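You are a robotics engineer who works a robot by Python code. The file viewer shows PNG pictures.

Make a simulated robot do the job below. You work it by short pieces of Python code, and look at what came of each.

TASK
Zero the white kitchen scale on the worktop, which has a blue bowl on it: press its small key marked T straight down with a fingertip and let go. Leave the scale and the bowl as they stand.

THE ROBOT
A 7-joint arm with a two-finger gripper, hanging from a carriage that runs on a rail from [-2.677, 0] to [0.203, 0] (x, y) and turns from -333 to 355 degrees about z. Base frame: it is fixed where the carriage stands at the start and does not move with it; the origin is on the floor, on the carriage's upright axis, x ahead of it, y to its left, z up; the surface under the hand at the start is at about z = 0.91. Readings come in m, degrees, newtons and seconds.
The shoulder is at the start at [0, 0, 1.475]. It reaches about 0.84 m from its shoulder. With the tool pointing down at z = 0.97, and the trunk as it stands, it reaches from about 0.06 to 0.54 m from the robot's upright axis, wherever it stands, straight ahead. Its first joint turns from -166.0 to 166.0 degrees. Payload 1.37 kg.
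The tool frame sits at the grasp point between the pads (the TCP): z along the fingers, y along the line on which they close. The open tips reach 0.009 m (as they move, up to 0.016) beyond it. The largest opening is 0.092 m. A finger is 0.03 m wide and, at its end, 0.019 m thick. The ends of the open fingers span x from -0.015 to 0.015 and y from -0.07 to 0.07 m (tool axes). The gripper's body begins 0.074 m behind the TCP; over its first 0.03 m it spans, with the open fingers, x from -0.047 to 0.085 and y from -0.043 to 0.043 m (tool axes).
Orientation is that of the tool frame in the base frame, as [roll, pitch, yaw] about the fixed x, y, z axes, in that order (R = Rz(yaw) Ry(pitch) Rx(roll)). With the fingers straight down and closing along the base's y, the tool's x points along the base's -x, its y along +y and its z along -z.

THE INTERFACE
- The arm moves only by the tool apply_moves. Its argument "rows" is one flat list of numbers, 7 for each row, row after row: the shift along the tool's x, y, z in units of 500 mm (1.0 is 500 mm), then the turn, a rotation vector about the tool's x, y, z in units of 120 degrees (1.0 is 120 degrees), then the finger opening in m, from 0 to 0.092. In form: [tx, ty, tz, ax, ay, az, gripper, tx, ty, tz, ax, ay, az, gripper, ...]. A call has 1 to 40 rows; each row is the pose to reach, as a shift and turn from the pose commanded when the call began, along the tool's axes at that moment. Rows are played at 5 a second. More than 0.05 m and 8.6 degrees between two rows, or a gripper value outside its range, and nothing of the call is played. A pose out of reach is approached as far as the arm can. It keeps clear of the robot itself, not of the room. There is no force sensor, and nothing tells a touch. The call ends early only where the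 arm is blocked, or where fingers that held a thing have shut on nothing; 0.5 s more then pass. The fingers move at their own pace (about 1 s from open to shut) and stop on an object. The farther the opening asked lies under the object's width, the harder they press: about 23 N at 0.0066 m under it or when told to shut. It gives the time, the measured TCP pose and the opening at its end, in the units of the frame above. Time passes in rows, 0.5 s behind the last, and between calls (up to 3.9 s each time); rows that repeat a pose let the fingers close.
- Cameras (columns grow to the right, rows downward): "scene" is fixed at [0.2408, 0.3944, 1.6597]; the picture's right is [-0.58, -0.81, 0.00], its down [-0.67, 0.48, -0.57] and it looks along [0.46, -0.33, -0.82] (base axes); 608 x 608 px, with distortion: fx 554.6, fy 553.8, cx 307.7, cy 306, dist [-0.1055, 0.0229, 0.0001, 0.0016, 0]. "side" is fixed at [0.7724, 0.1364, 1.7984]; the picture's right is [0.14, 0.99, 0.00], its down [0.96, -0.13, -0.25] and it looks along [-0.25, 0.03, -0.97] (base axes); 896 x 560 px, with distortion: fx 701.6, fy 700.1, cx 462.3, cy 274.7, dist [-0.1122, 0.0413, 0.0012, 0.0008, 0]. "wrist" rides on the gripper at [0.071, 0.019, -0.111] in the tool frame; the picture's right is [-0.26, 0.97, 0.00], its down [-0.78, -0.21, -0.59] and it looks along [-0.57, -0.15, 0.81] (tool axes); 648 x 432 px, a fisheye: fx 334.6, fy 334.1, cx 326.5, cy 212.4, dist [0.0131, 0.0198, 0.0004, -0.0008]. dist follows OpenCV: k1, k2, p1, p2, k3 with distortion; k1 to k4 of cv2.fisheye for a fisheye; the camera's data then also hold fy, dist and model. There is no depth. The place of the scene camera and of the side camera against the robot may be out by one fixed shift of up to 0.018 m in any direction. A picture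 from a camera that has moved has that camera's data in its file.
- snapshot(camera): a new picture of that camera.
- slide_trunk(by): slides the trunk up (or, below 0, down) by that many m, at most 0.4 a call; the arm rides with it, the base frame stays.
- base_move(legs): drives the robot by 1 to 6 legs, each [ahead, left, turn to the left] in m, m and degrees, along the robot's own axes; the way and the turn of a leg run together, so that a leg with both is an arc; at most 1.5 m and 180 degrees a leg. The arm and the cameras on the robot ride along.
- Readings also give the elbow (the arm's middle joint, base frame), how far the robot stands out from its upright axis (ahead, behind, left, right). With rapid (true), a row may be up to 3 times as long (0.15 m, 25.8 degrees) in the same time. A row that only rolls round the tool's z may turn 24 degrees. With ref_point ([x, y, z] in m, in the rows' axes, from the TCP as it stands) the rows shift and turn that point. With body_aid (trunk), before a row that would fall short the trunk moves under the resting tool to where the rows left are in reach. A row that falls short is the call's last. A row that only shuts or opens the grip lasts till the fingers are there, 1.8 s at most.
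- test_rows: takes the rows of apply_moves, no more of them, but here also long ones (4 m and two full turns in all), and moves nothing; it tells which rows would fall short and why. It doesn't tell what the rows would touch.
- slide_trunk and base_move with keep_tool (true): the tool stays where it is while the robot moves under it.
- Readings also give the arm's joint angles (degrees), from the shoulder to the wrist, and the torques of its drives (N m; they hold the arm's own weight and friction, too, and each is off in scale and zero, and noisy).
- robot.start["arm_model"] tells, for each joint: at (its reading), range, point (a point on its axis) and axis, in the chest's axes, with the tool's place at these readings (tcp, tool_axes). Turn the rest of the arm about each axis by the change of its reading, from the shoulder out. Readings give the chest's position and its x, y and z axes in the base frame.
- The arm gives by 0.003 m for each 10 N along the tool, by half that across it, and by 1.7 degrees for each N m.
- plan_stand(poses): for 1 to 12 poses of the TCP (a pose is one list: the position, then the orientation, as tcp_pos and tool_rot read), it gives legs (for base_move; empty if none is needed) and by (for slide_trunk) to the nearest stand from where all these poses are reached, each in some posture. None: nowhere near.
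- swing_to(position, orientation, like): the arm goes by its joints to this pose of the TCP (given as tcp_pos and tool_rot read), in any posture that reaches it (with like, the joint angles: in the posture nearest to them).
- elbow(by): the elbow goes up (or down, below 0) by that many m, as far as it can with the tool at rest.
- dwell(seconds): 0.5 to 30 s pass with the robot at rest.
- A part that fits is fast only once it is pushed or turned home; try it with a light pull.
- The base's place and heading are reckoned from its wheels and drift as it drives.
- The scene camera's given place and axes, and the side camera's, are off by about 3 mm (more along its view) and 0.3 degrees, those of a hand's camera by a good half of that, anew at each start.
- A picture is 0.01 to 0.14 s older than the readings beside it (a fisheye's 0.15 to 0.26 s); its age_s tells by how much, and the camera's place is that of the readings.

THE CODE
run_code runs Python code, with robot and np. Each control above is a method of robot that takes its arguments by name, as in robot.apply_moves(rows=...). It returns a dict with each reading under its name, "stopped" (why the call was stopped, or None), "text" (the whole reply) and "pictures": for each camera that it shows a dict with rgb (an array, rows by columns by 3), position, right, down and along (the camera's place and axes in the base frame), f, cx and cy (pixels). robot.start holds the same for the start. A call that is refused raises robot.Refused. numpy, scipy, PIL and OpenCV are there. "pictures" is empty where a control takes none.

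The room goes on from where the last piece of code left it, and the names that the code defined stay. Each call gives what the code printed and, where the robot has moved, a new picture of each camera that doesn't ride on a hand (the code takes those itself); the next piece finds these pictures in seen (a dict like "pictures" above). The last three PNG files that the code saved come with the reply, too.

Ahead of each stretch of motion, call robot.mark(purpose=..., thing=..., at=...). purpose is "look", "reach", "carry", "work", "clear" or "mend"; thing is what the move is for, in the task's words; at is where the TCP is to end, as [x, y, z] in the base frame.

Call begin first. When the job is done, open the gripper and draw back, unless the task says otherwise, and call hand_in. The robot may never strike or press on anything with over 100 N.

Request:
begin()

```text
The code runs in /workdir/runs/start0.
time: 0.0
tcp_pos: [0.4439, -0.0662, 1.1928]
tool_rot: [180.0, 0.0, -180.0]
finger_gap: 0.0918
joint angles: [0.7, 2.4, 76.7, 36.1, 0.0, -115.2, -0.7]
joint torques: [-0.93, 14.31, 14.12, 6.07, -0.93, -0.05, 0.07]
elbow: [0.1654, -0.0021, 1.322]
trunk travel left (down, up): [-0.514, 0.146]
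robot x, y, heading: [0.0016, 0.0023, 0.1]
stands out: [0.491, 0.094, 0.134, 0.137]
chest position: [0.0, 0.0001, 1.4739]
chest axes: [[1.0, 0.0, 0.0], [0.0, 1.0, 0.0], [0.0, 0.0, 1.0]]
at 0 s; pictures: scene, side
```

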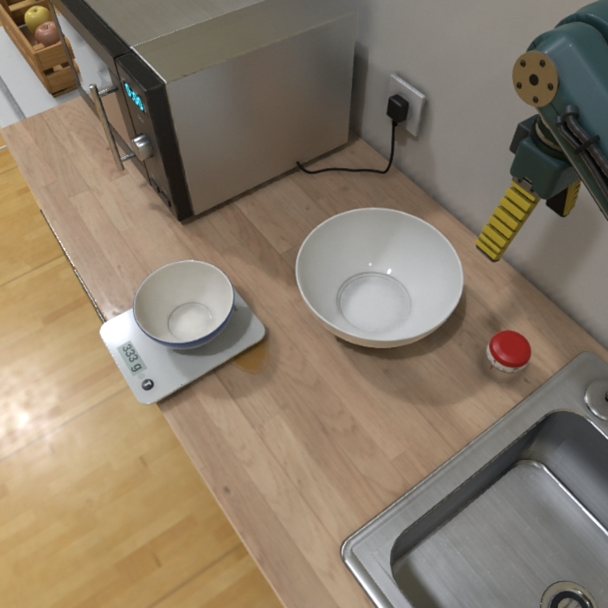

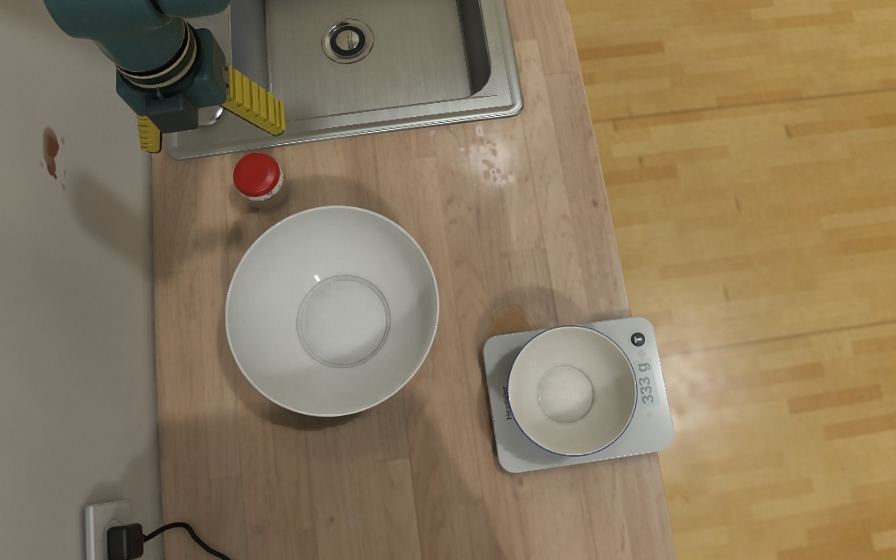

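```python
import cv2, numpy as np
from PIL import Image
print({k:v for k,v in robot.start.items() if k not in('pictures',)})
P={}
for c in ['scene','side','wrist']:
    r=robot.snapshot(camera=c)
    P[c]=r['pictures'][c]
    print(c,{k:v for k,v in P[c].items() if k!='rgb'})
def crop(p,x0,y0,x1,y1,s,name):
    im=Image.fromarray(p['rgb']).crop((x0,y0,x1,y1)).resize(((x1-x0)*s,(y1-y0)*s),Image.BICUBIC); im.save(name)
crop(P['scene'],90,250,280,420,5,'a.png')
crop(P['side'],470,300,690,490,5,'b.png')
Image.fromarray(P['wrist']['rgb']).save('c.png')
```

```text
{'stopped': None, 'text': 'time: 0.0\ntcp_pos: [0.4439, -0.0662, 1.1928]\ntool_rot: [180.0, 0.0, -180.0]\nfinger_gap: 0.0918\njoint angles: [0.7, 2.4, 76.7, 36.1, 0.0, -115.2, -0.7]\njoint torques: [-0.93, 14.31, 14.12, 6.07, -0.93, -0.05, 0.07]\nelbow: [0.1654, -0.0021, 1.322]\ntrunk travel left (down, up): [-0.514, 0.146]\nrobot x, y, heading: [0.0016, 0.0023, 0.1]\nstands out: [0.491, 0.094, 0.134, 0.137]\nchest position: [0.0, 0.0001, 1.4739]\nchest axes: [[1.0, 0.0, 0.0], [0.0, 1.0, 0.0], [0.0, 0.0, 1.0]]', 'time': 0.0, 'tcp_pos': [0.4439, -0.0662, 1.1928], 'tool_rot': [180.0, 0.0, -180.0], 'finger_gap': 0.0918, 'joint angles': [0.7, 2.4, 76.7, 36.1, 0.0, -115.2, -0.7], 'joint torques': [-0.93, 14.31, 14.12, 6.07, -0.93, -0.05, 0.07], 'elbow': [0.1654, -0.0021, 1.322], 'trunk travel left (down, up)': [-0.514, 0.146], 'robot x, y, heading': [0.0016, 0.0023, 0.1], 'stands out': [0.491, 0.094, 0.134, 0.137], 'chest position': [0.0, 0.0001, 1.4739], 'chest axes': [[1.0, 0.0, 0.0], [0.0, 1.0, 0.0], [0.0, 0.0, 1.0]], 'arm_model': {'at': [0.74, 2.4, 76.66, 36.11, -0.01, -115.16, -0.75], 'range': [[-164.0, 164.0], [-66.0, 124.0], [-26.0, 95.0], [2.0, 147.0], [-164.0, 164.0], [-115.0, 115.0], [-172.0, 172.0]], 'point':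 [[0.0, 0.0, 0.0983], [0.0, 0.0, 0.0], [0.0065, -0.0001, -0.1557], [0.1662, -0.0022, -0.1509], [0.2655, -0.0034, -0.143], [0.4439, -0.0662, -0.0588], [0.4439, -0.0662, -0.1288]], 'axis': [[0.0, 0.0, -1.0], [-0.013, -0.9999, 0.0], [-0.013, -0.9999, 0.0], [-0.013, -0.9999, 0.0], [0.905, -0.0117, 0.4252], [-0.013, -0.9999, 0.0001], [0.0, -0.0001, -1.0]], 'slides': [False, False, False, False, False, False, False], 'tcp': [0.4439, -0.0662, -0.2818], 'tool_axes': [[-1.0, 0.0, 0.0], [0.0, 1.0, -0.0001], [0.0, -0.0001, -1.0]]}}
scene {'position': array([0.2408, 0.3944, 1.6597]), 'right': array([-0.5833, -0.8122,  0.    ]), 'down': array([-0.6693,  0.4807, -0.5666]), 'along': array([ 0.4602, -0.3305, -0.824 ]), 'f': 554.6, 'cx': 307.7, 'cy': 306.0, 'fy': 553.8, 'dist': array([-1.055e-01,  2.290e-02,  1.000e-04,  1.600e-03,  0.000e+00]), 'model': 'radial', 'age_s': 0.127}
side {'position': array([0.7724, 0.1364, 1.7984]), 'right': array([0.137 , 0.9906, 0.    ]), 'down': array([ 0.959 , -0.1327, -0.2506]), 'along': array([-0.2482,  0.0343, -0.9681]), 'f': 701.6, 'cx': 462.3, 'cy': 274.7, 'fy': 700.1, 'dist': array([-0.1122,  0.0413,  0.0012,  0.0008,  0.    ]), 'model': 'radial', 'age_s': 0.129}
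wrist {'position': array([ 0.3734, -0.0472,  1.305 ]), 'right': array([ 0.2617,  0.9652, -0.0024]), 'down': array([ 0.7804, -0.2101,  0.589 ]), 'along': array([ 0.5679, -0.156 , -0.8082]), 'f': 334.6, 'cx': 326.5, 'cy': 212.4, 'fy': 334.1, 'dist': array([ 0.0131,  0.0198,  0.0004, -0.0008]), 'model': 'fisheye', 'age_s': 0.17}
at 0 s; pictures: a.png, b.png, c.png
```

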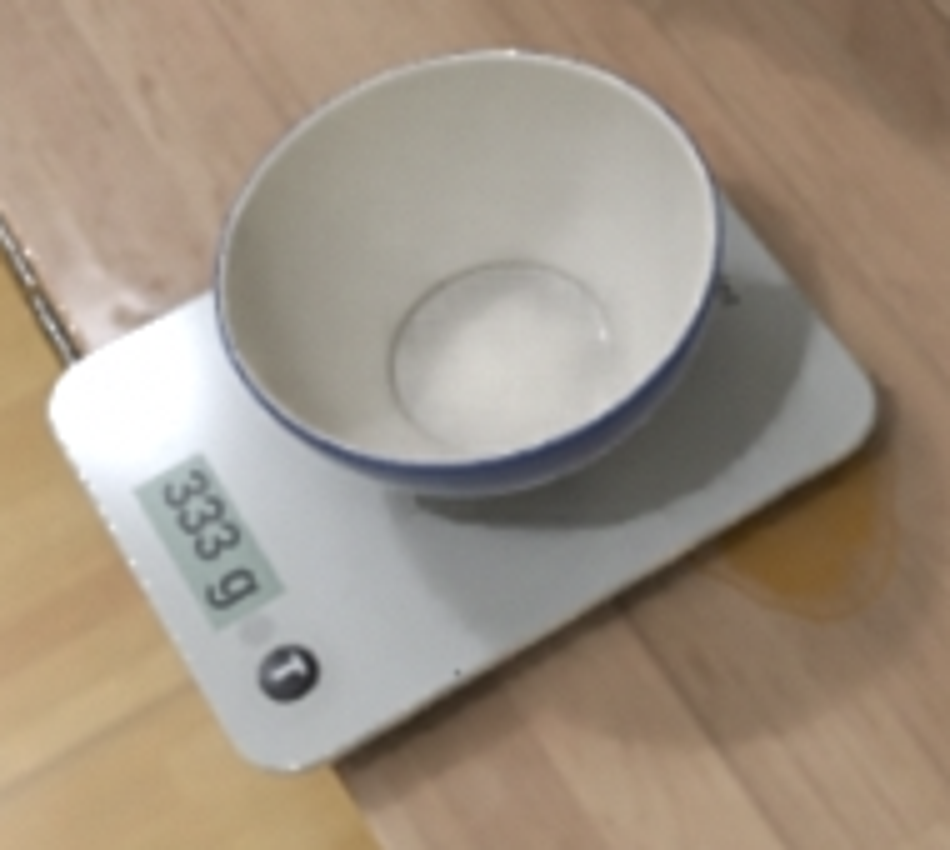

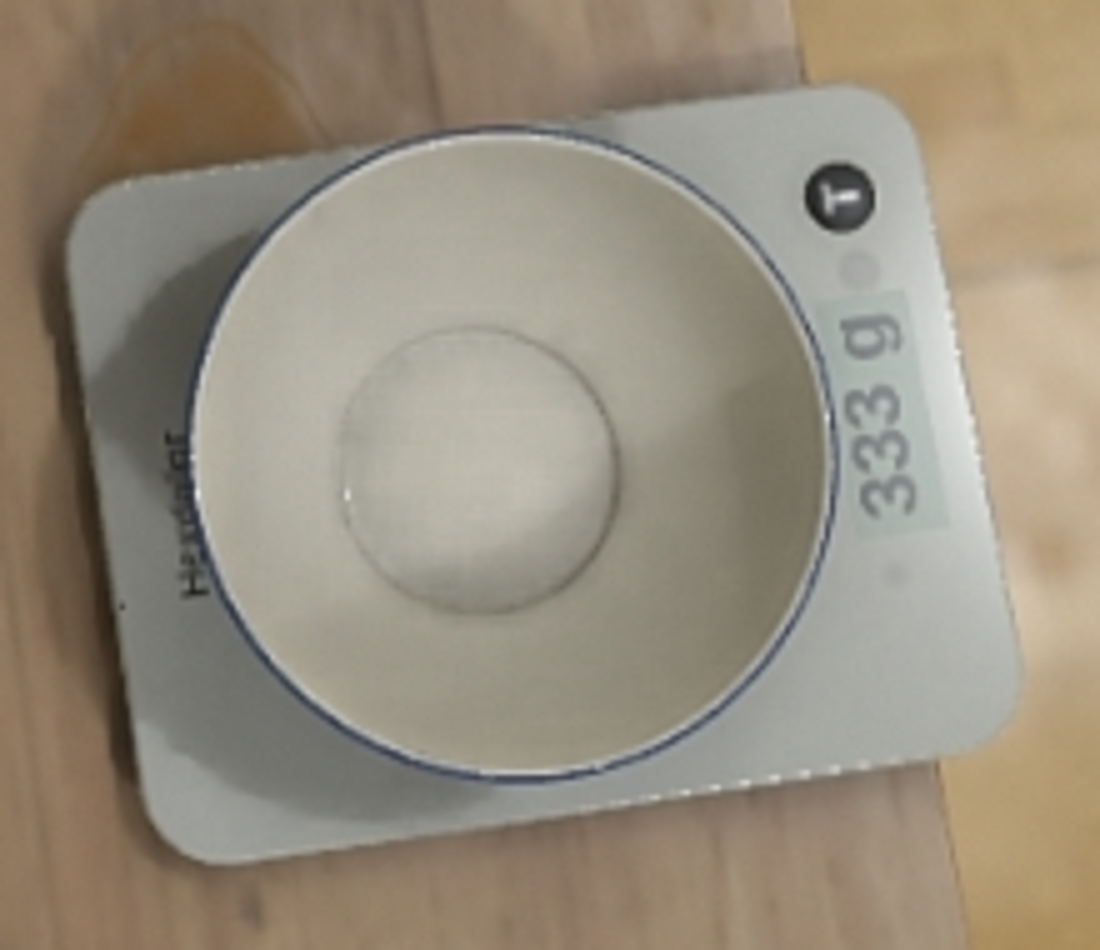

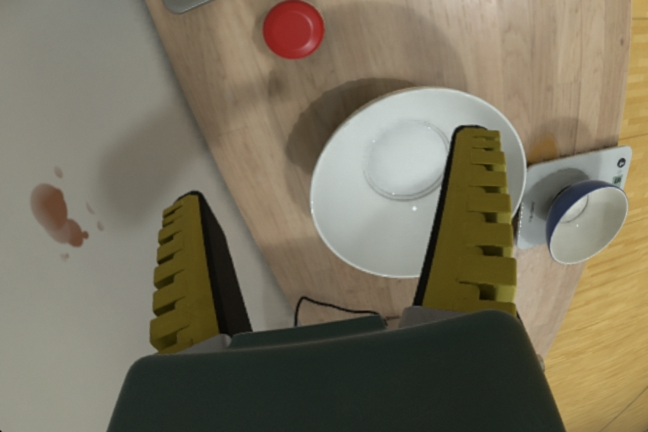

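```python
def K(p): return np.array([[p['f'],0,p['cx']],[0,p['fy'],p['cy']],[0,0,1.]])
def Rm(p):
    R=np.array([p['right'],p['down'],p['along']]).T
    u,s,v=np.linalg.svd(R); return u@v
def ray(p,uv):
    a=np.array([[uv]],float)
    if p['model']=='fisheye': n=cv2.fisheye.undistortPoints(a,K(p),np.array(p['dist']))[0,0]
    else: n=cv2.undistortPointsIter(a,K(p),np.array(p['dist']),None,None,(3,100,1e-9))[0,0]
    d=Rm(p)@np.array([n[0],n[1],1]); return np.array(p['position']),d/np.linalg.norm(d)
def proj(p,X):
    X=np.atleast_2d(np.array(X,float)); c=(X-p['position'])@Rm(p)
    if p['model']=='fisheye': return cv2.fisheye.projectPoints(c[None],np.zeros(3),np.zeros(3),K(p),np.array(p['dist']))[0][0]
    return cv2.projectPoints(c,np.zeros(3),np.zeros(3),K(p),np.array(p['dist']))[0][:,0]
def tri(rs):
    A=np.zeros((3,3));b=np.zeros(3)
    for o,d in rs:
        M=np.eye(3)-np.outer(d,d);A+=M;b+=M@o
    X=np.linalg.solve(A,b); return X,[np.linalg.norm(np.cross(X-o,d)) for o,d in rs]
def onz(p,uv,z):
    o,d=ray(p,uv); return o+d*(z-o[2])/d[2]
np.set_printoptions(precision=4,suppress=True)
sa=lambda x,y:(90+(x+.5)/5-.5,250+(y+.5)/5-.5)
sb=lambda x,y:(470+(x+.5)/5-.5,300+(y+.5)/5-.5)
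print('key',tri([ray(P['scene'],sa(289,673)),ray(P['side'],sb(840,198))]))
print('dot',tri([ray(P['scene'],sa(257,630)),ray(P['side'],sb(857,269))]))
for a,b in [((203,454),(858,540)),((135,487),(948,530)),((217,628),(906,290))]:
    print('lcd',tri([ray(P['scene'],sa(*a)),ray(P['side'],sb(*b))]))
print('red',tri([ray(P['scene'],(510.5,347.5)),ray(P['side'],(256,173))]))
crop(P['wrist'],500,120,648,280,6,'c.png')
crop(P['scene'],450,130,608,290,6,'a.png')
crop(P['side'],110,20,310,220,5,'b.png')
for uv in [(567,0),(631,317),(658,453),(675,555)]: print(onz(P['side'],uv,0.91))
for uv in [(157,403),(284,606),(3,130)]: print(onz(P['scene'],uv,0.91))
```

```text
key (array([0.6651, 0.3733, 0.9405]), [np.float64(0.0021992906345469363), np.float64(0.0021992906345468604)])
dot (array([0.6833, 0.3744, 0.9402]), [np.float64(0.002521312344742749), np.float64(0.0025213123447429247)])
lcd (array([0.7485, 0.3616, 0.9394]), [np.float64(0.0020766477659875412), np.float64(0.0020766477659873365)])
lcd (array([0.7495, 0.3839, 0.9402]), [np.float64(0.002140440582575927), np.float64(0.002140440582575907)])
lcd (array([0.6901, 0.3845, 0.9417]), [np.float64(0.001888248078603481), np.float64(0.0018882480786034767)])
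red (array([ 0.3929, -0.0759,  0.9757]), [np.float64(0.0009666398867308358), np.float64(0.0009666398867309753)])
[0.1463 0.3802 0.91  ]
[0.6307 0.3766 0.91  ]
[0.8053 0.3775 0.91  ]
[0.9284 0.3751 0.91  ]
[0.648  0.3767 0.91  ]
[0.3145 0.3776 0.91  ]
[1.442  0.3674 0.91  ]
at 0 s; pictures: c.png, a.png, b.png
```

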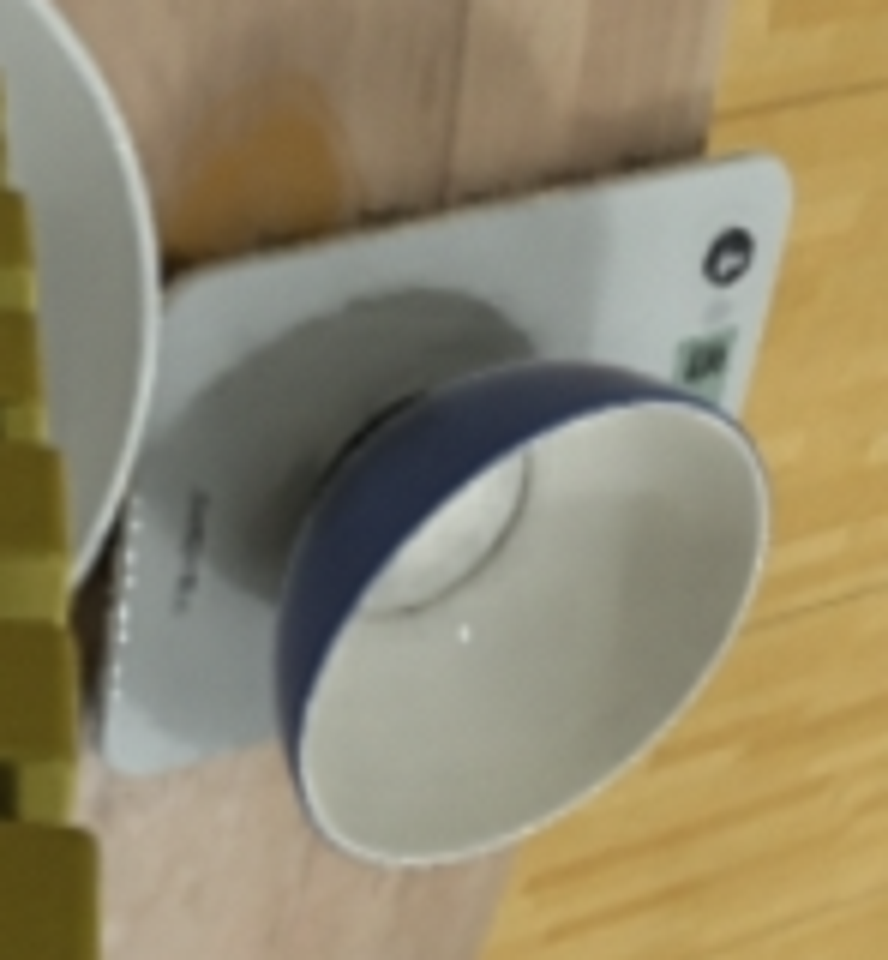

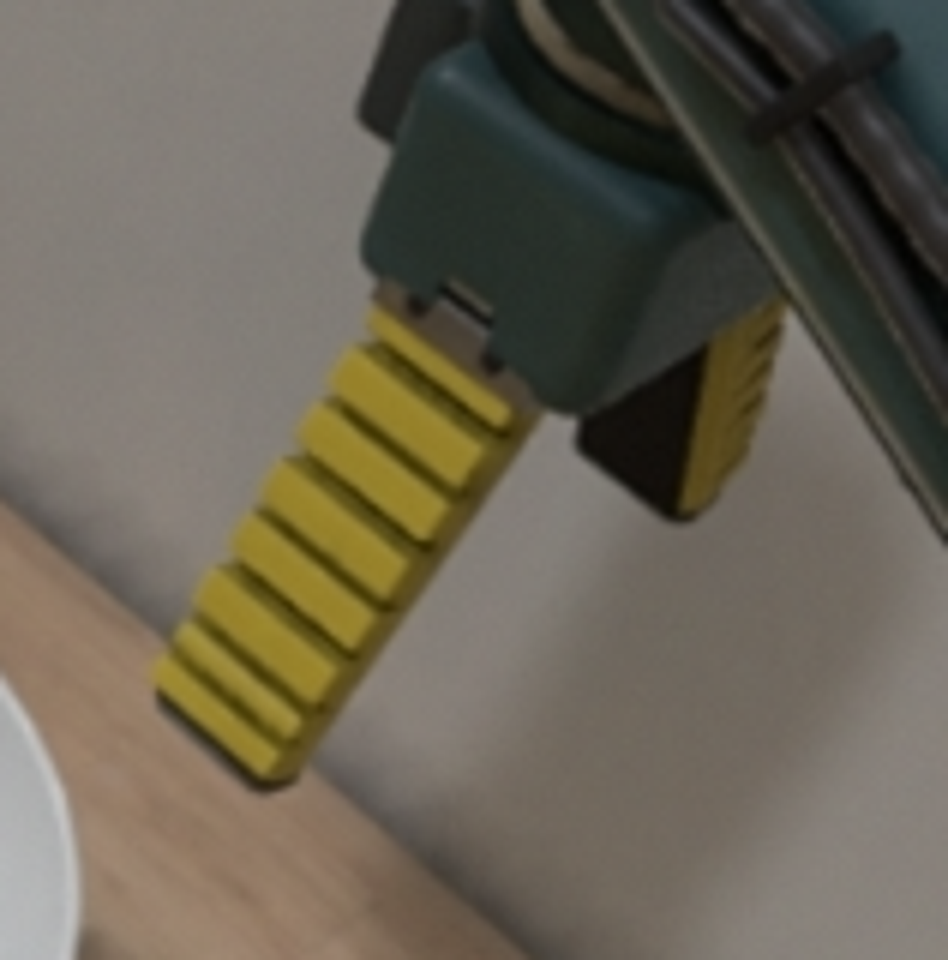

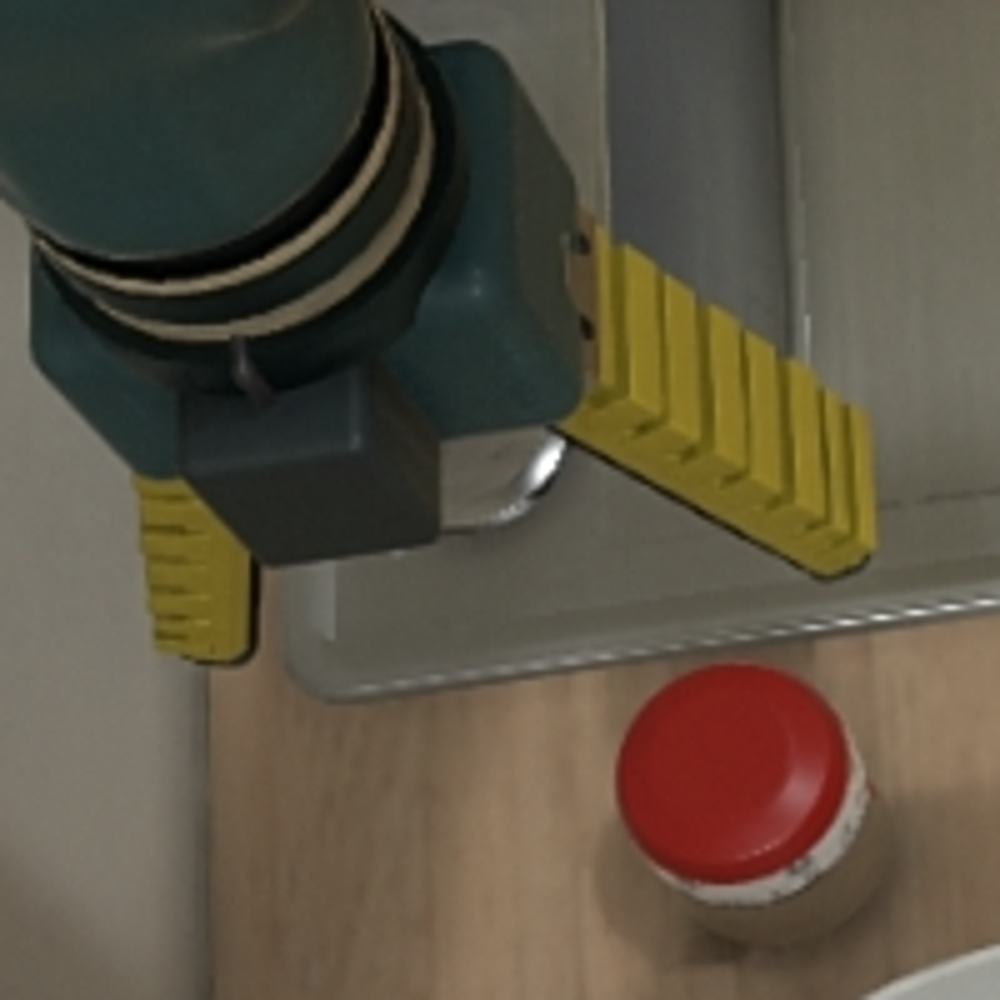

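```python
from scipy.optimize import least_squares
from scipy.spatial.transform import Rotation as Rot
sc=lambda x,y:(500+(x+.5)/6-.5,120+(y+.5)/6-.5)
# rim fit
ra=[sa(*q) for q in [(510,48),(720,210),(217,290),(430,468),(300,128),(650,92),(640,385),(280,410)]]
rb=[sb(*q) for q in [(500,127),(838,450),(530,783),(189,470),(290,220),(740,220),(750,680),(290,695)]]
def f(v):
    return [np.linalg.norm(onz(P[c],q,v[2])[:2]-v[:2])-v[3] for c,L in(('scene',ra),('side',rb)) for q in L]
s=least_squares(f,[.73,.28,1.0,.07]);print('rim',s.x,np.abs(s.fun).max())
obs={'key':(sa(289,673),sb(840,198),sc(728,256)),'dot':(sa(257,630),sb(857,269),sc(718,308)),'red':((510.5,347.5),(256,173),(293,28.5))}
def g(t):
    o=[]
    for k,(a,b,c) in obs.items():
        X,_=tri([ray(P['scene'],a),ray(P['side'],b)]); o+=list(proj(P['wrist'],X+t)[0]-c)
    return o
s=least_squares(g,np.zeros(3));print('shift',s.x,s.fun)
for yaw in (180,150,125,90):
    print(yaw,robot.plan_stand(poses=[[0.665,0.373,z,180,0,yaw] for z in (0.94,1.0,1.1)]))
```

```text
rim [0.7193 0.2702 1.0077 0.0734] 0.0024739132704797856
shift [-0.0023 -0.01   -0.009 ] [-0.2829  0.2247 -0.3996  0.8564  0.1894 -0.731 ]
180 {'stopped': None, 'text': 'legs: None\nby: None', 'legs': None, 'by': None, 'pictures': {}}
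150 {'stopped': None, 'text': 'legs: None\nby: None', 'legs': None, 'by': None, 'pictures': {}}
125 {'stopped': None, 'text': 'legs: None\nby: None', 'legs': None, 'by': None, 'pictures': {}}
90 {'stopped': None, 'text': 'legs: None\nby: None', 'legs': None, 'by': None, 'pictures': {}}
at 0 s; pictures: scene, side
```

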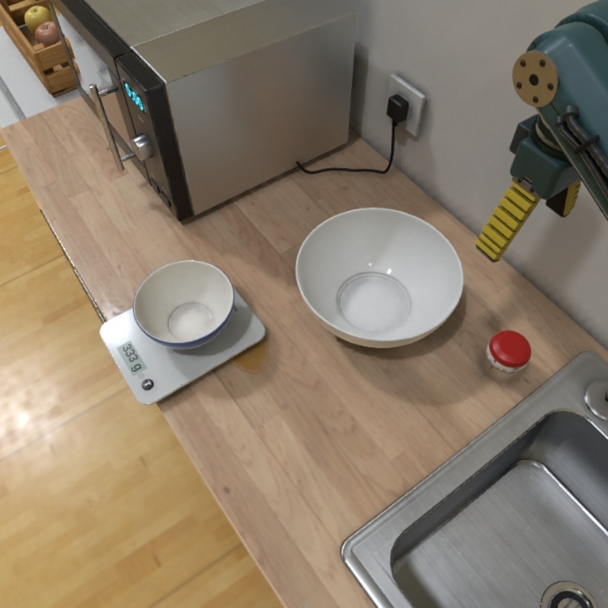

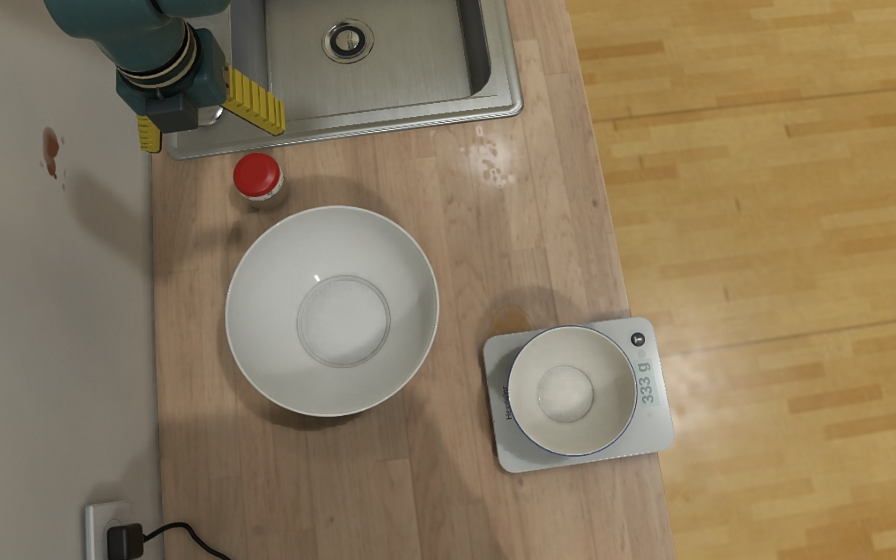

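```python
am=robot.start['arm_model']
def fk(q,full=False):
    T=np.eye(4);pts=[]
    for i in range(7):
        a=np.array(am['axis'][i]);a/=np.linalg.norm(a);p=np.array(am['point'][i])
        pts.append(T[:3,:3]@p+T[:3,3])
        R=Rot.from_rotvec(a*np.radians(q[i]-am['at'][i])).as_matrix()
        S=np.eye(4);S[:3,:3]=R;S[:3,3]=p-R@p;T=T@S
    pos=T[:3,:3]@am['tcp']+T[:3,3];R=T[:3,:3]@np.array(am['tool_axes']).T
    return (pos,R,np.array(pts)) if full else (pos,R)
rg=np.array(am['range'])
def ik(pos,R,q0):
    q0=np.clip(q0,rg[:,0]+.1,rg[:,1]-.1)
    def e(q):
        p,r=fk(q);return np.r_[(p-pos)*1000,np.degrees(Rot.from_matrix(r@R.T).as_rotvec())*3,(q-q0)*.005]
    s=least_squares(e,q0,bounds=(rg[:,0],rg[:,1]));return s.x,np.linalg.norm(s.fun[:6])
E=lambda r:Rot.from_euler('xyz',r,degrees=True).as_matrix()
for cz in (1.45,1.4,1.35,1.3,1.25,1.2,1.15):
    for z in (0.945,1.02):
        q,e=ik(np.array([.663-.203,.363,z-cz]),E([180,0,125]),np.array(am['at']));print(cz,z,q.round(0),round(e,2))
for z in (0.945,1.0,1.05):
    print(z,robot.plan_stand(poses=[[0.663,0.363,z,180,0,125]])['text'])
u=np.array([.46,.363,0]);u/=np.linalg.norm(u);ax=np.cross(u,[0,0,1])
for t in (5,10,15,20,30):
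    R=Rot.from_rotvec(ax*np.radians(t)).as_matrix()@E([180,0,125])
    e=Rot.from_matrix(R).as_euler('xyz',degrees=True)
    print(t,R[:,2],robot.plan_stand(poses=[[0.663,0.363,z,*e] for z in(0.94,1.0)])['text'])
```

```text
1.45 0.945 [-45.  63. -13.  19.  -0. -64. 100.] 25.46
1.45 1.02 [-44.  70. -13.  20.  -0. -76.  99.] 6.04
1.4 0.945 [-44.  68. -13.  19.  -0. -72.  99.] 11.77
1.4 1.02 [-44.  62.   6.  17.  -0. -85.  99.] 0.01
1.35 0.945 [-44.  73. -12.  19.  -0. -79.  99.] 1.02
1.35 1.02 [-44.  57.  20.  16.  -0. -93.  99.] 0.0
1.3 0.945 [-44.  58.  15.  17.  -0. -89.  99.] 0.0
1.3 1.02 [-44.  57.  26.  16.  -0. -99.  99.] 0.0
1.25 0.945 [-44.  56.  23.  16.  -0. -96.  99.] 0.0
1.25 1.02 [ -44.   60.   28.   16.   -0. -105.   99.] 0.0
1.2 0.945 [ -44.   58.   27.   16.   -0. -102.   99.] 0.0
1.2 1.02 [ -44.   66.   27.   16.   -0. -109.   99.] 0.0
1.15 0.945 [ -44.   63.   28.   16.   -0. -107.   99.] 0.0
1.15 1.02 [ -44.   75.   23.   15.   -0. -113.   99.] 0.0
0.945 legs: [[0.1998, 0.0, 0.0]]
by: -0.3
1.0 legs: None
by: None
1.05 legs: [[0.1998, 0.0, 0.0]]
by: -0.2
5 [ 0.0684  0.054  -0.9962] legs: [[0.1998, 0.0, 0.0]]
by: -0.3
10 [ 0.1363  0.1076 -0.9848] legs: [[0.1998, 0.0, 0.0]]
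by: -0.3
15 [ 0.2032  0.1603 -0.9659] legs: [[0.1998, 0.0, 0.0]]
by: -0.3
20 [ 0.2685  0.2119 -0.9397] legs: [[0.1998, 0.0, 0.0]]
by: -0.3
30 [ 0.3925  0.3097 -0.866 ] legs: [[0.1998, 0.0, 0.0]]
by: -0.2
at 0 s; pictures: scene, side
```

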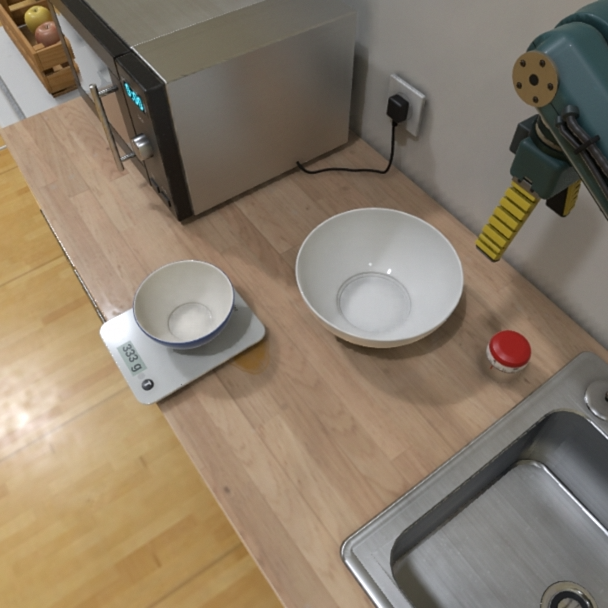

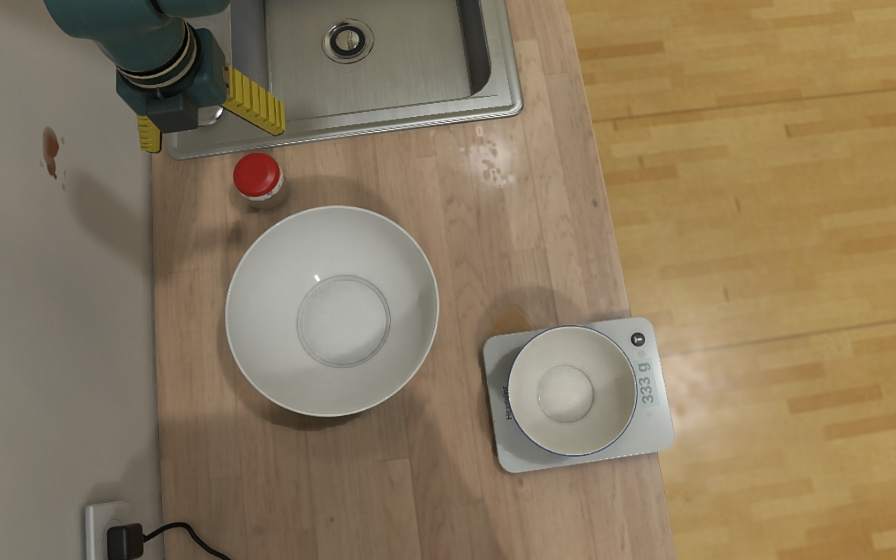

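```python
print('drain',tri([ray(P['scene'],(571,603)),ray(P['side'],(348,40))]))
for uv in [(175,158),(520,112),(500,0),(208,112)]: print(onz(P['side'],uv,0.92))
print(proj(P['scene'],[[0.1,0,1.1],[0.1,0.05,1.2],[0.2,0,1.2],[0.3,0.1,1.15]]))
def mkrows(p0,R0,poses,gs):
    rows=[]
    for (p,R),g in zip(poses,gs):
        rows+=list(R0.T@(p-p0)/0.5)+list(np.degrees(Rot.from_matrix(R0.T@R).as_rotvec())/120)+[g]
    return [float(x) for x in rows]
def line(p0,R0,p1,R1,n,ease=True):
    rv=Rot.from_matrix(R0.T@R1).as_rotvec();out=[]
    for i in range(1,n+1):
        s=i/n
        if ease: s=.5-.5*np.cos(np.pi*s)
        out.append((p0+(p1-p0)*s,R0@Rot.from_rotvec(rv*s).as_matrix()))
    return out
p0=np.array(robot.start['tcp_pos']);R0=E(robot.start['tool_rot'])
R1=E([180,0,100]);p1=np.array([0.460,0.363,1.215])
n=16
rows=mkrows(p0,R0,line(p0,R0,p1,R1,n),np.clip(np.linspace(0.085,-0.02,n),0,1))
print(robot.test_rows(rows=rows)['text'])
```

```text
drain (array([0.0803, 0.0376, 0.778 ]), [np.float64(0.0011809344033098515), np.float64(0.0011809344033098309)])
[ 0.3268 -0.2035  0.92  ]
[0.3267 0.2788 0.92  ]
[0.1408 0.2795 0.92  ]
[ 0.2629 -0.1548  0.92  ]
[[704.8047 524.1652]
 [742.7537 532.7024]
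 [678.9455 411.66  ]
 [512.683  413.6314]]
every row is in reach
at 0 s; pictures: scene, side
```

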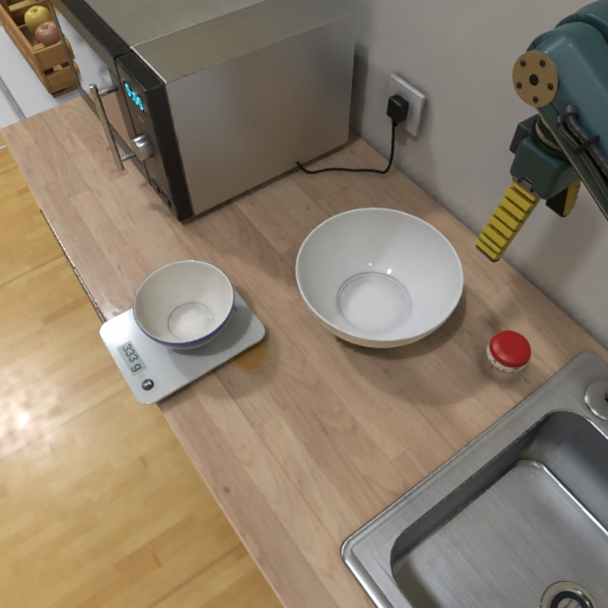

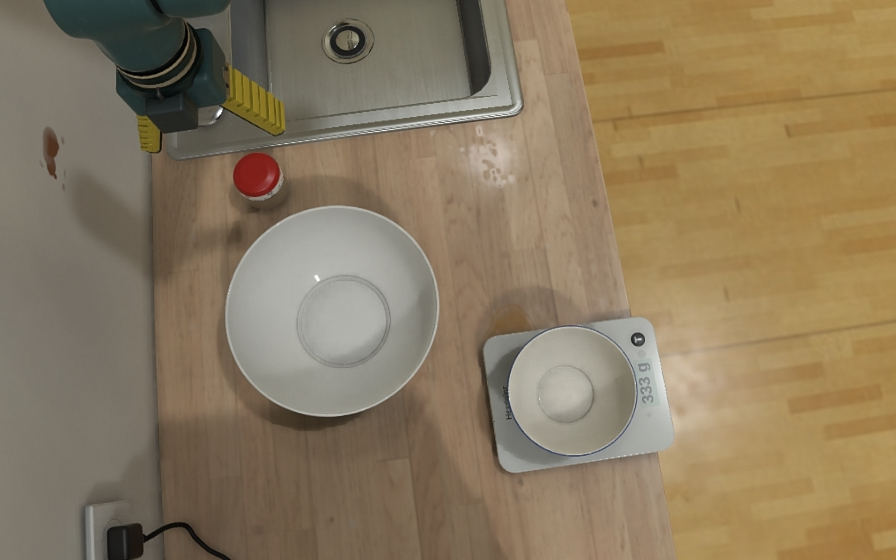

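```python
p1=np.array([0.461,0.363,1.195])
rows=mkrows(p0,R0,line(p0,R0,p1,R1,n),np.clip(np.linspace(0.085,-0.02,n),0,1))
robot.mark(purpose="reach",thing="the scale's key marked T",at=[0.663,0.363,1.0])
r=robot.apply_moves(rows=rows);print(r['text'],r['stopped'])
S1={c:robot.snapshot(camera=c)['pictures'][c] for c in('wrist','scene','side')};r1=r
crop(S1['wrist'],0,0,648,432,2,'c.png')
```

```text
time: 3.9
tcp_pos: [0.4608, 0.3637, 1.1945]
tool_rot: [180.0, -0.1, 100.1]
finger_gap: 0.0001
joint angles: [-44.2, 57.1, 26.9, 14.6, 0.0, -98.5, 124.1]
joint torques: [-0.6, 21.15, 14.06, 6.57, -0.99, -0.04, 0.07]
elbow: [0.2084, 0.2, 1.4088]
joints allow a turn about the tool's z of: [40.0, -290.0]
trunk travel left (down, up): [-0.514, 0.146]
robot x, y, heading: [0.0016, 0.0023, 0.1]
stands out: [0.507, 0.094, 0.463, 0.094]
chest position: [0.0, 0.0001, 1.4739]
chest axes: [[1.0, 0.0, 0.0], [0.0, 1.0, 0.0], [0.0, 0.0, 1.0]] None
at 4 s; pictures: scene, side, c.png
```

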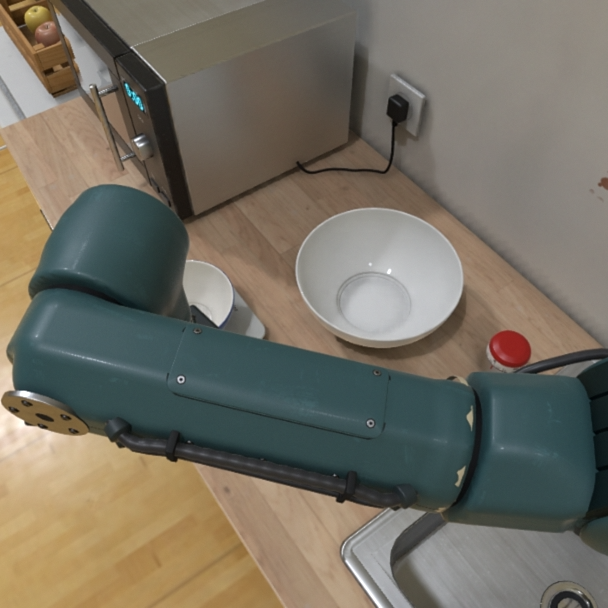

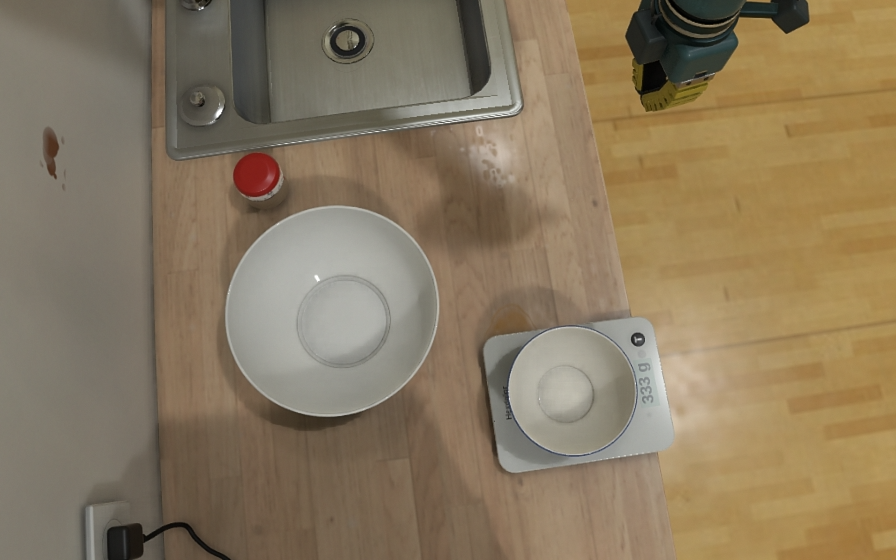

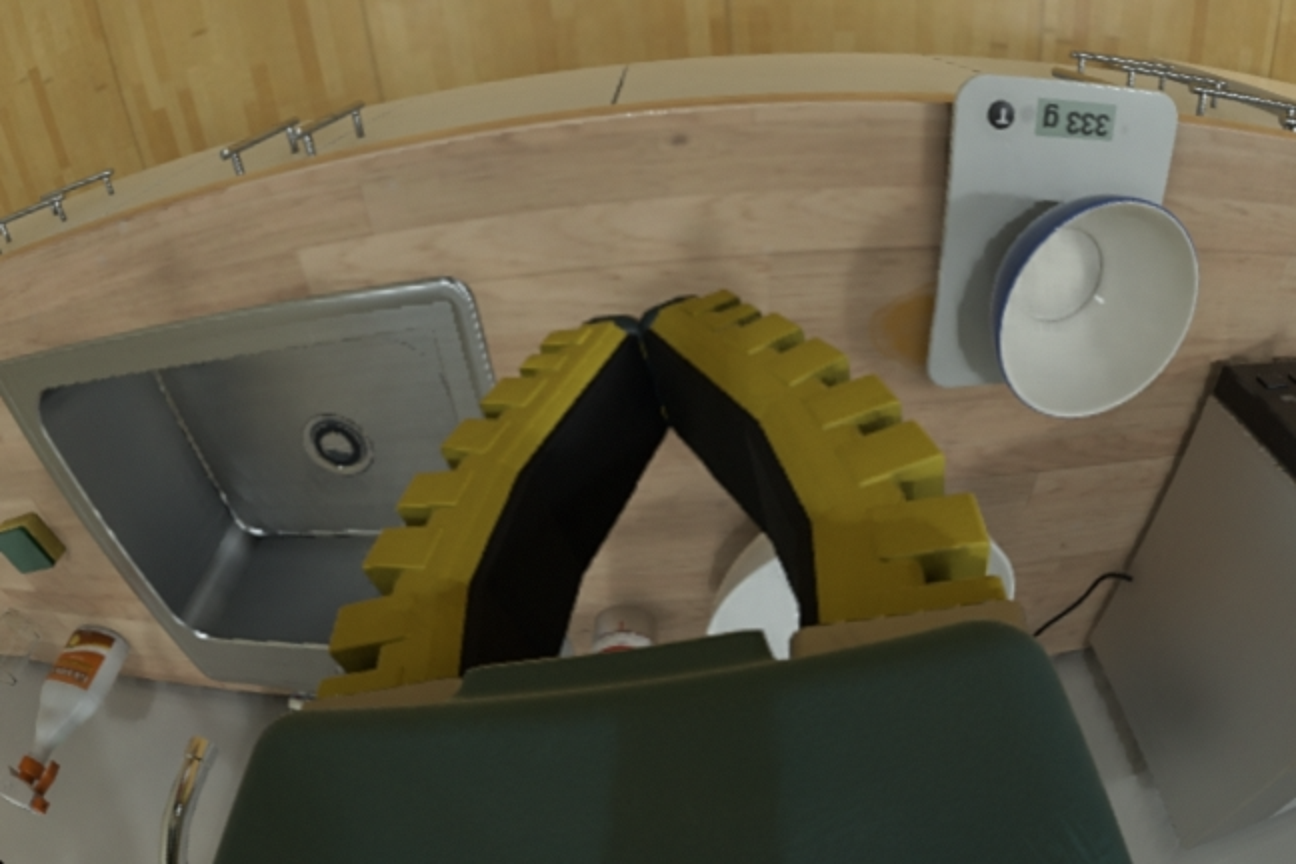

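```python
w=S1['wrist'];print({k:v for k,v in w.items() if k!='rgb'})
for uv in [(99,369),(90,400),(87,430)]:
    o,d=ray(w,uv);print(uv,[ (o+d*(x-o[0])/d[0]).round(3) for x in (0.0,0.05,0.1,0.15)])
print(onz(S1['side'],(196,-5),0.92))
crop(w,270,120,390,230,8,'a.png')
crop(S1['side'],610,0,740,130,8,'b.png')
crop(w,460,25,610,125,7,'c.png')
pt=np.array(r1['tcp_pos']);Rt=E(r1['tool_rot'])
for X in [(0,0,0),(.015,0,0),(-.015,0,0),(.015,0,.01),(.015,0,.016),(.015,.01,.016),(.015,-.01,.016),(-.015,.01,.016),(-.015,0,.016)]:
    W=pt+Rt@X;print(X,(proj(w,W)[0]+.5-[270,120])*8,(proj(S1['side'],W-s.x)[0]+.5-[610,0])*8)
```

```text
{'position': array([0.4665, 0.4358, 1.3064]), 'right': array([ 0.996 , -0.0896,  0.0016]), 'down': array([-0.0734, -0.8049,  0.5888]), 'along': array([-0.0515, -0.5865, -0.8083]), 'f': 334.6, 'cx': 326.5, 'cy': 212.4, 'fy': 334.1, 'dist': array([ 0.0131,  0.0198,  0.0004, -0.0008]), 'model': 'fisheye', 'age_s': 0.187}
(99, 369) [array([ 0.   , -0.045,  1.084]), array([0.05 , 0.006, 1.108]), array([0.1  , 0.058, 1.132]), array([0.15 , 0.109, 1.156])]
(90, 400) [array([ 0.   , -0.055,  1.146]), array([ 0.05 , -0.002,  1.163]), array([0.1 , 0.05, 1.18]), array([0.15 , 0.103, 1.197])]
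(87, 430) [array([ 0.   , -0.075,  1.197]), array([ 0.05 , -0.02 ,  1.209]), array([0.1  , 0.034, 1.221]), array([0.15 , 0.089, 1.232])]
[ 0.0621 -0.1686  0.92  ]
(0, 0, 0) [468.1854 594.06  ] [431.7772 711.6068]
(0.015, 0, 0) [384.7873 336.0449] [545.2551 679.3844]
(-0.015, 0, 0) [541.9665 823.352 ] [317.4244 744.1707]
(0.015, 0, 0.01) [388.9619 244.6155] [521.7446 720.7091]
(0.015, 0, 0.016) [391.2382 195.3681] [507.9356 744.9736]
(0.015, 0.01, 0.016) [577.6553 149.4697] [539.6834 814.3858]
(0.015, -0.01, 0.016) [208.6878 242.0946] [476.3717 676.1564]
(-0.015, 0.01, 0.016) [703.0318 615.5897] [315.8728 878.9394]
(-0.015, 0, 0.016) [534.2079 653.3967] [284.7636 808.8614]
at 4 s; pictures: a.png, b.png, c.png
```

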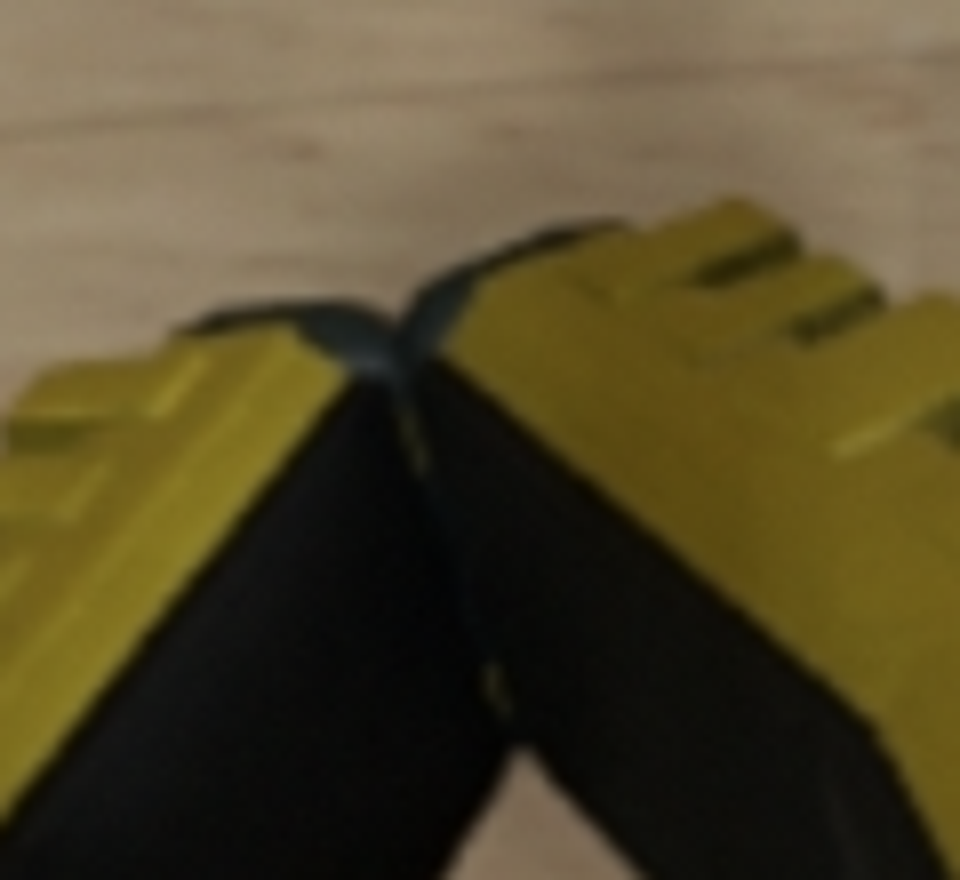

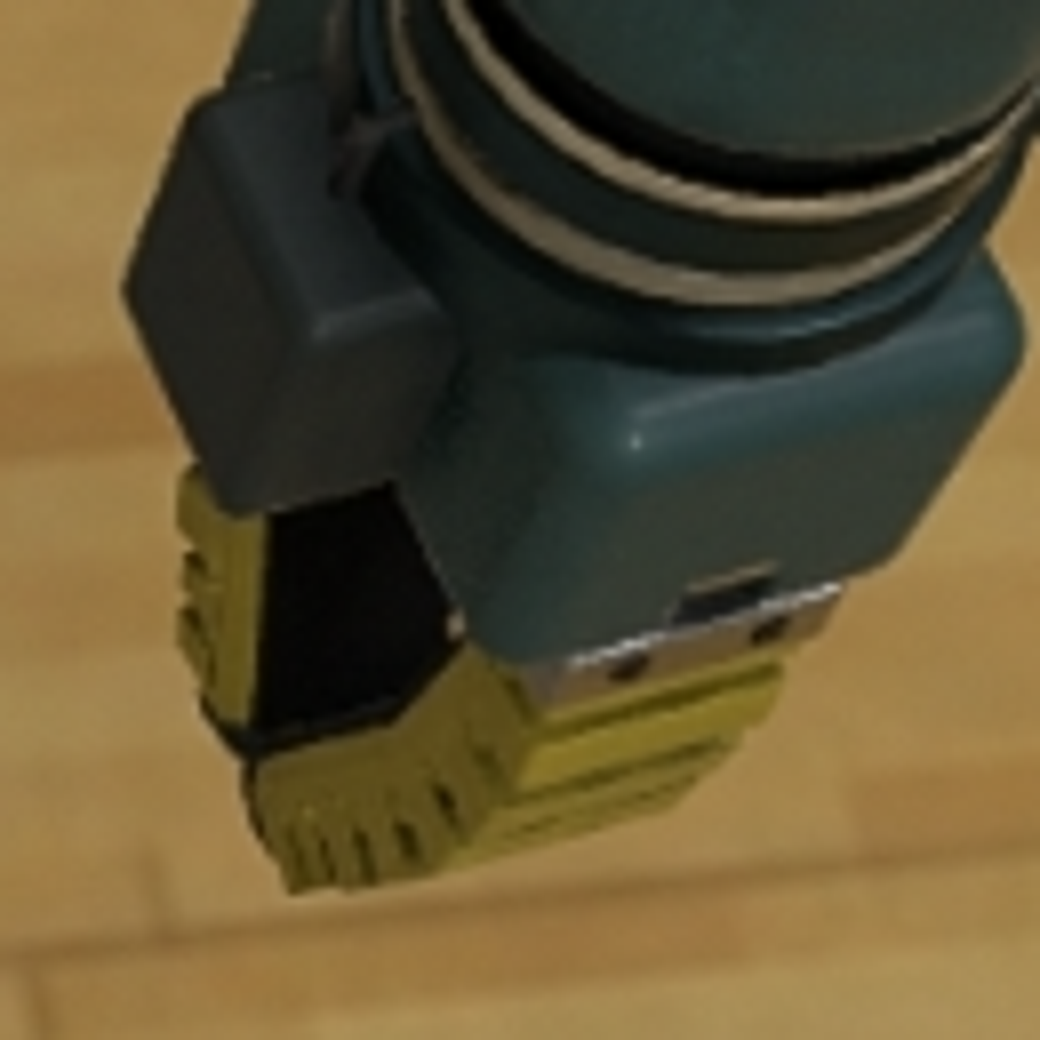

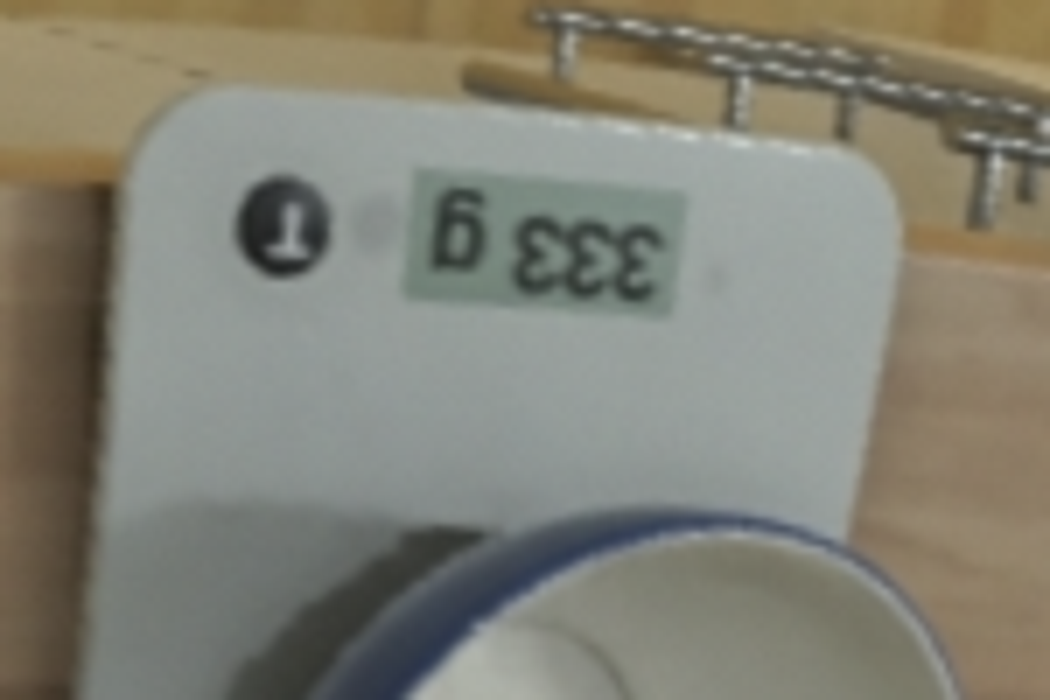

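```python
shift=s.x.copy()
def toolpt(w,r,uv,x=0.015):
    o,d=ray(w,uv);R=E(r['tool_rot']);o=R.T@(o-r['tcp_pos']);d=R.T@d
    return o+d*(x-o[0])/d[0]
wa=lambda x,y:(270+(x+.5)/8-.5,120+(y+.5)/8-.5)
for q in [(395,370),(397,322),(350,300),(230,302),(175,335),(35,372),(5,425),(300,327),(355,368),(0,810),(440,355),(475,288),(430,283),(550,228),(620,220),(735,198),(800,245),(875,725)]:
    print(q,(toolpt(w,r1,wa(*q))*1000).round(1))
print('far',toolpt(w,r1,wa(522,742),-0.015))
wc=lambda x,y:(460+(x+.5)/7-.5,25+(y+.5)/7-.5)
print('key w-w',tri([ray(P['wrist'],sc(728,256)),ray(w,wc(284,226))]))
print('T w-w',tri([ray(P['wrist'],sc(732,262)),ray(w,wc(290,231))]))
print('dot w-w',tri([ray(P['wrist'],sc(718,308)),ray(w,wc(376,222))]))
print('lcd w-w',tri([ray(P['wrist'],sc(739,325)),ray(w,wc(415,168))]))
crop(P['wrist'],420,105,530,215,8,'a.png')
crop(P['wrist'],140,170,250,280,8,'b.png')
crop(w,485,42,520,72,24,'c.png')
```

```text
(395, 370) [15.   0.6 -3.7]
(397, 322) [15.   0.6  1.1]
(350, 300) [15.  -1.8  4.7]
(230, 302) [15.  -8.2  7.9]
(175, 335) [ 15.  -10.9   5.7]
(35, 372) [ 15.  -18.3   5.7]
(5, 425) [ 15.  -19.2   0.7]
(300, 327) [15.  -4.3  3.1]
(355, 368) [15.  -1.4 -2.6]
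(0, 810) [ 15.  -14.7 -31.4]
(440, 355) [15.   2.7 -3.3]
(475, 288) [15.   4.4  2.7]
(430, 283) [15.   2.2  4.4]
(550, 228) [15.   8.3  7.3]
(620, 220) [15.  11.7  6.3]
(735, 198) [15.  17.4  5.7]
(800, 245) [15.  19.8 -0.8]
(875, 725) [ 15.   18.3 -38. ]
far [-0.015  -0.0009  0.0076]
key w-w (array([0.6672, 0.3695, 0.9266]), [np.float64(0.0007567321711204192), np.float64(0.0007567321711204428)])
T w-w (array([0.6674, 0.369 , 0.929 ]), [np.float64(0.0005472076381030211), np.float64(0.0005472076381027795)])
dot w-w (array([0.6852, 0.3712, 0.926 ]), [np.float64(0.0012350985434227773), np.float64(0.0012350985434226294)])
lcd w-w (array([0.6922, 0.3813, 0.9265]), [np.float64(0.0008853380335152231), np.float64(0.0008853380335152642)])
at 4 s; pictures: a.png, b.png, c.png
```

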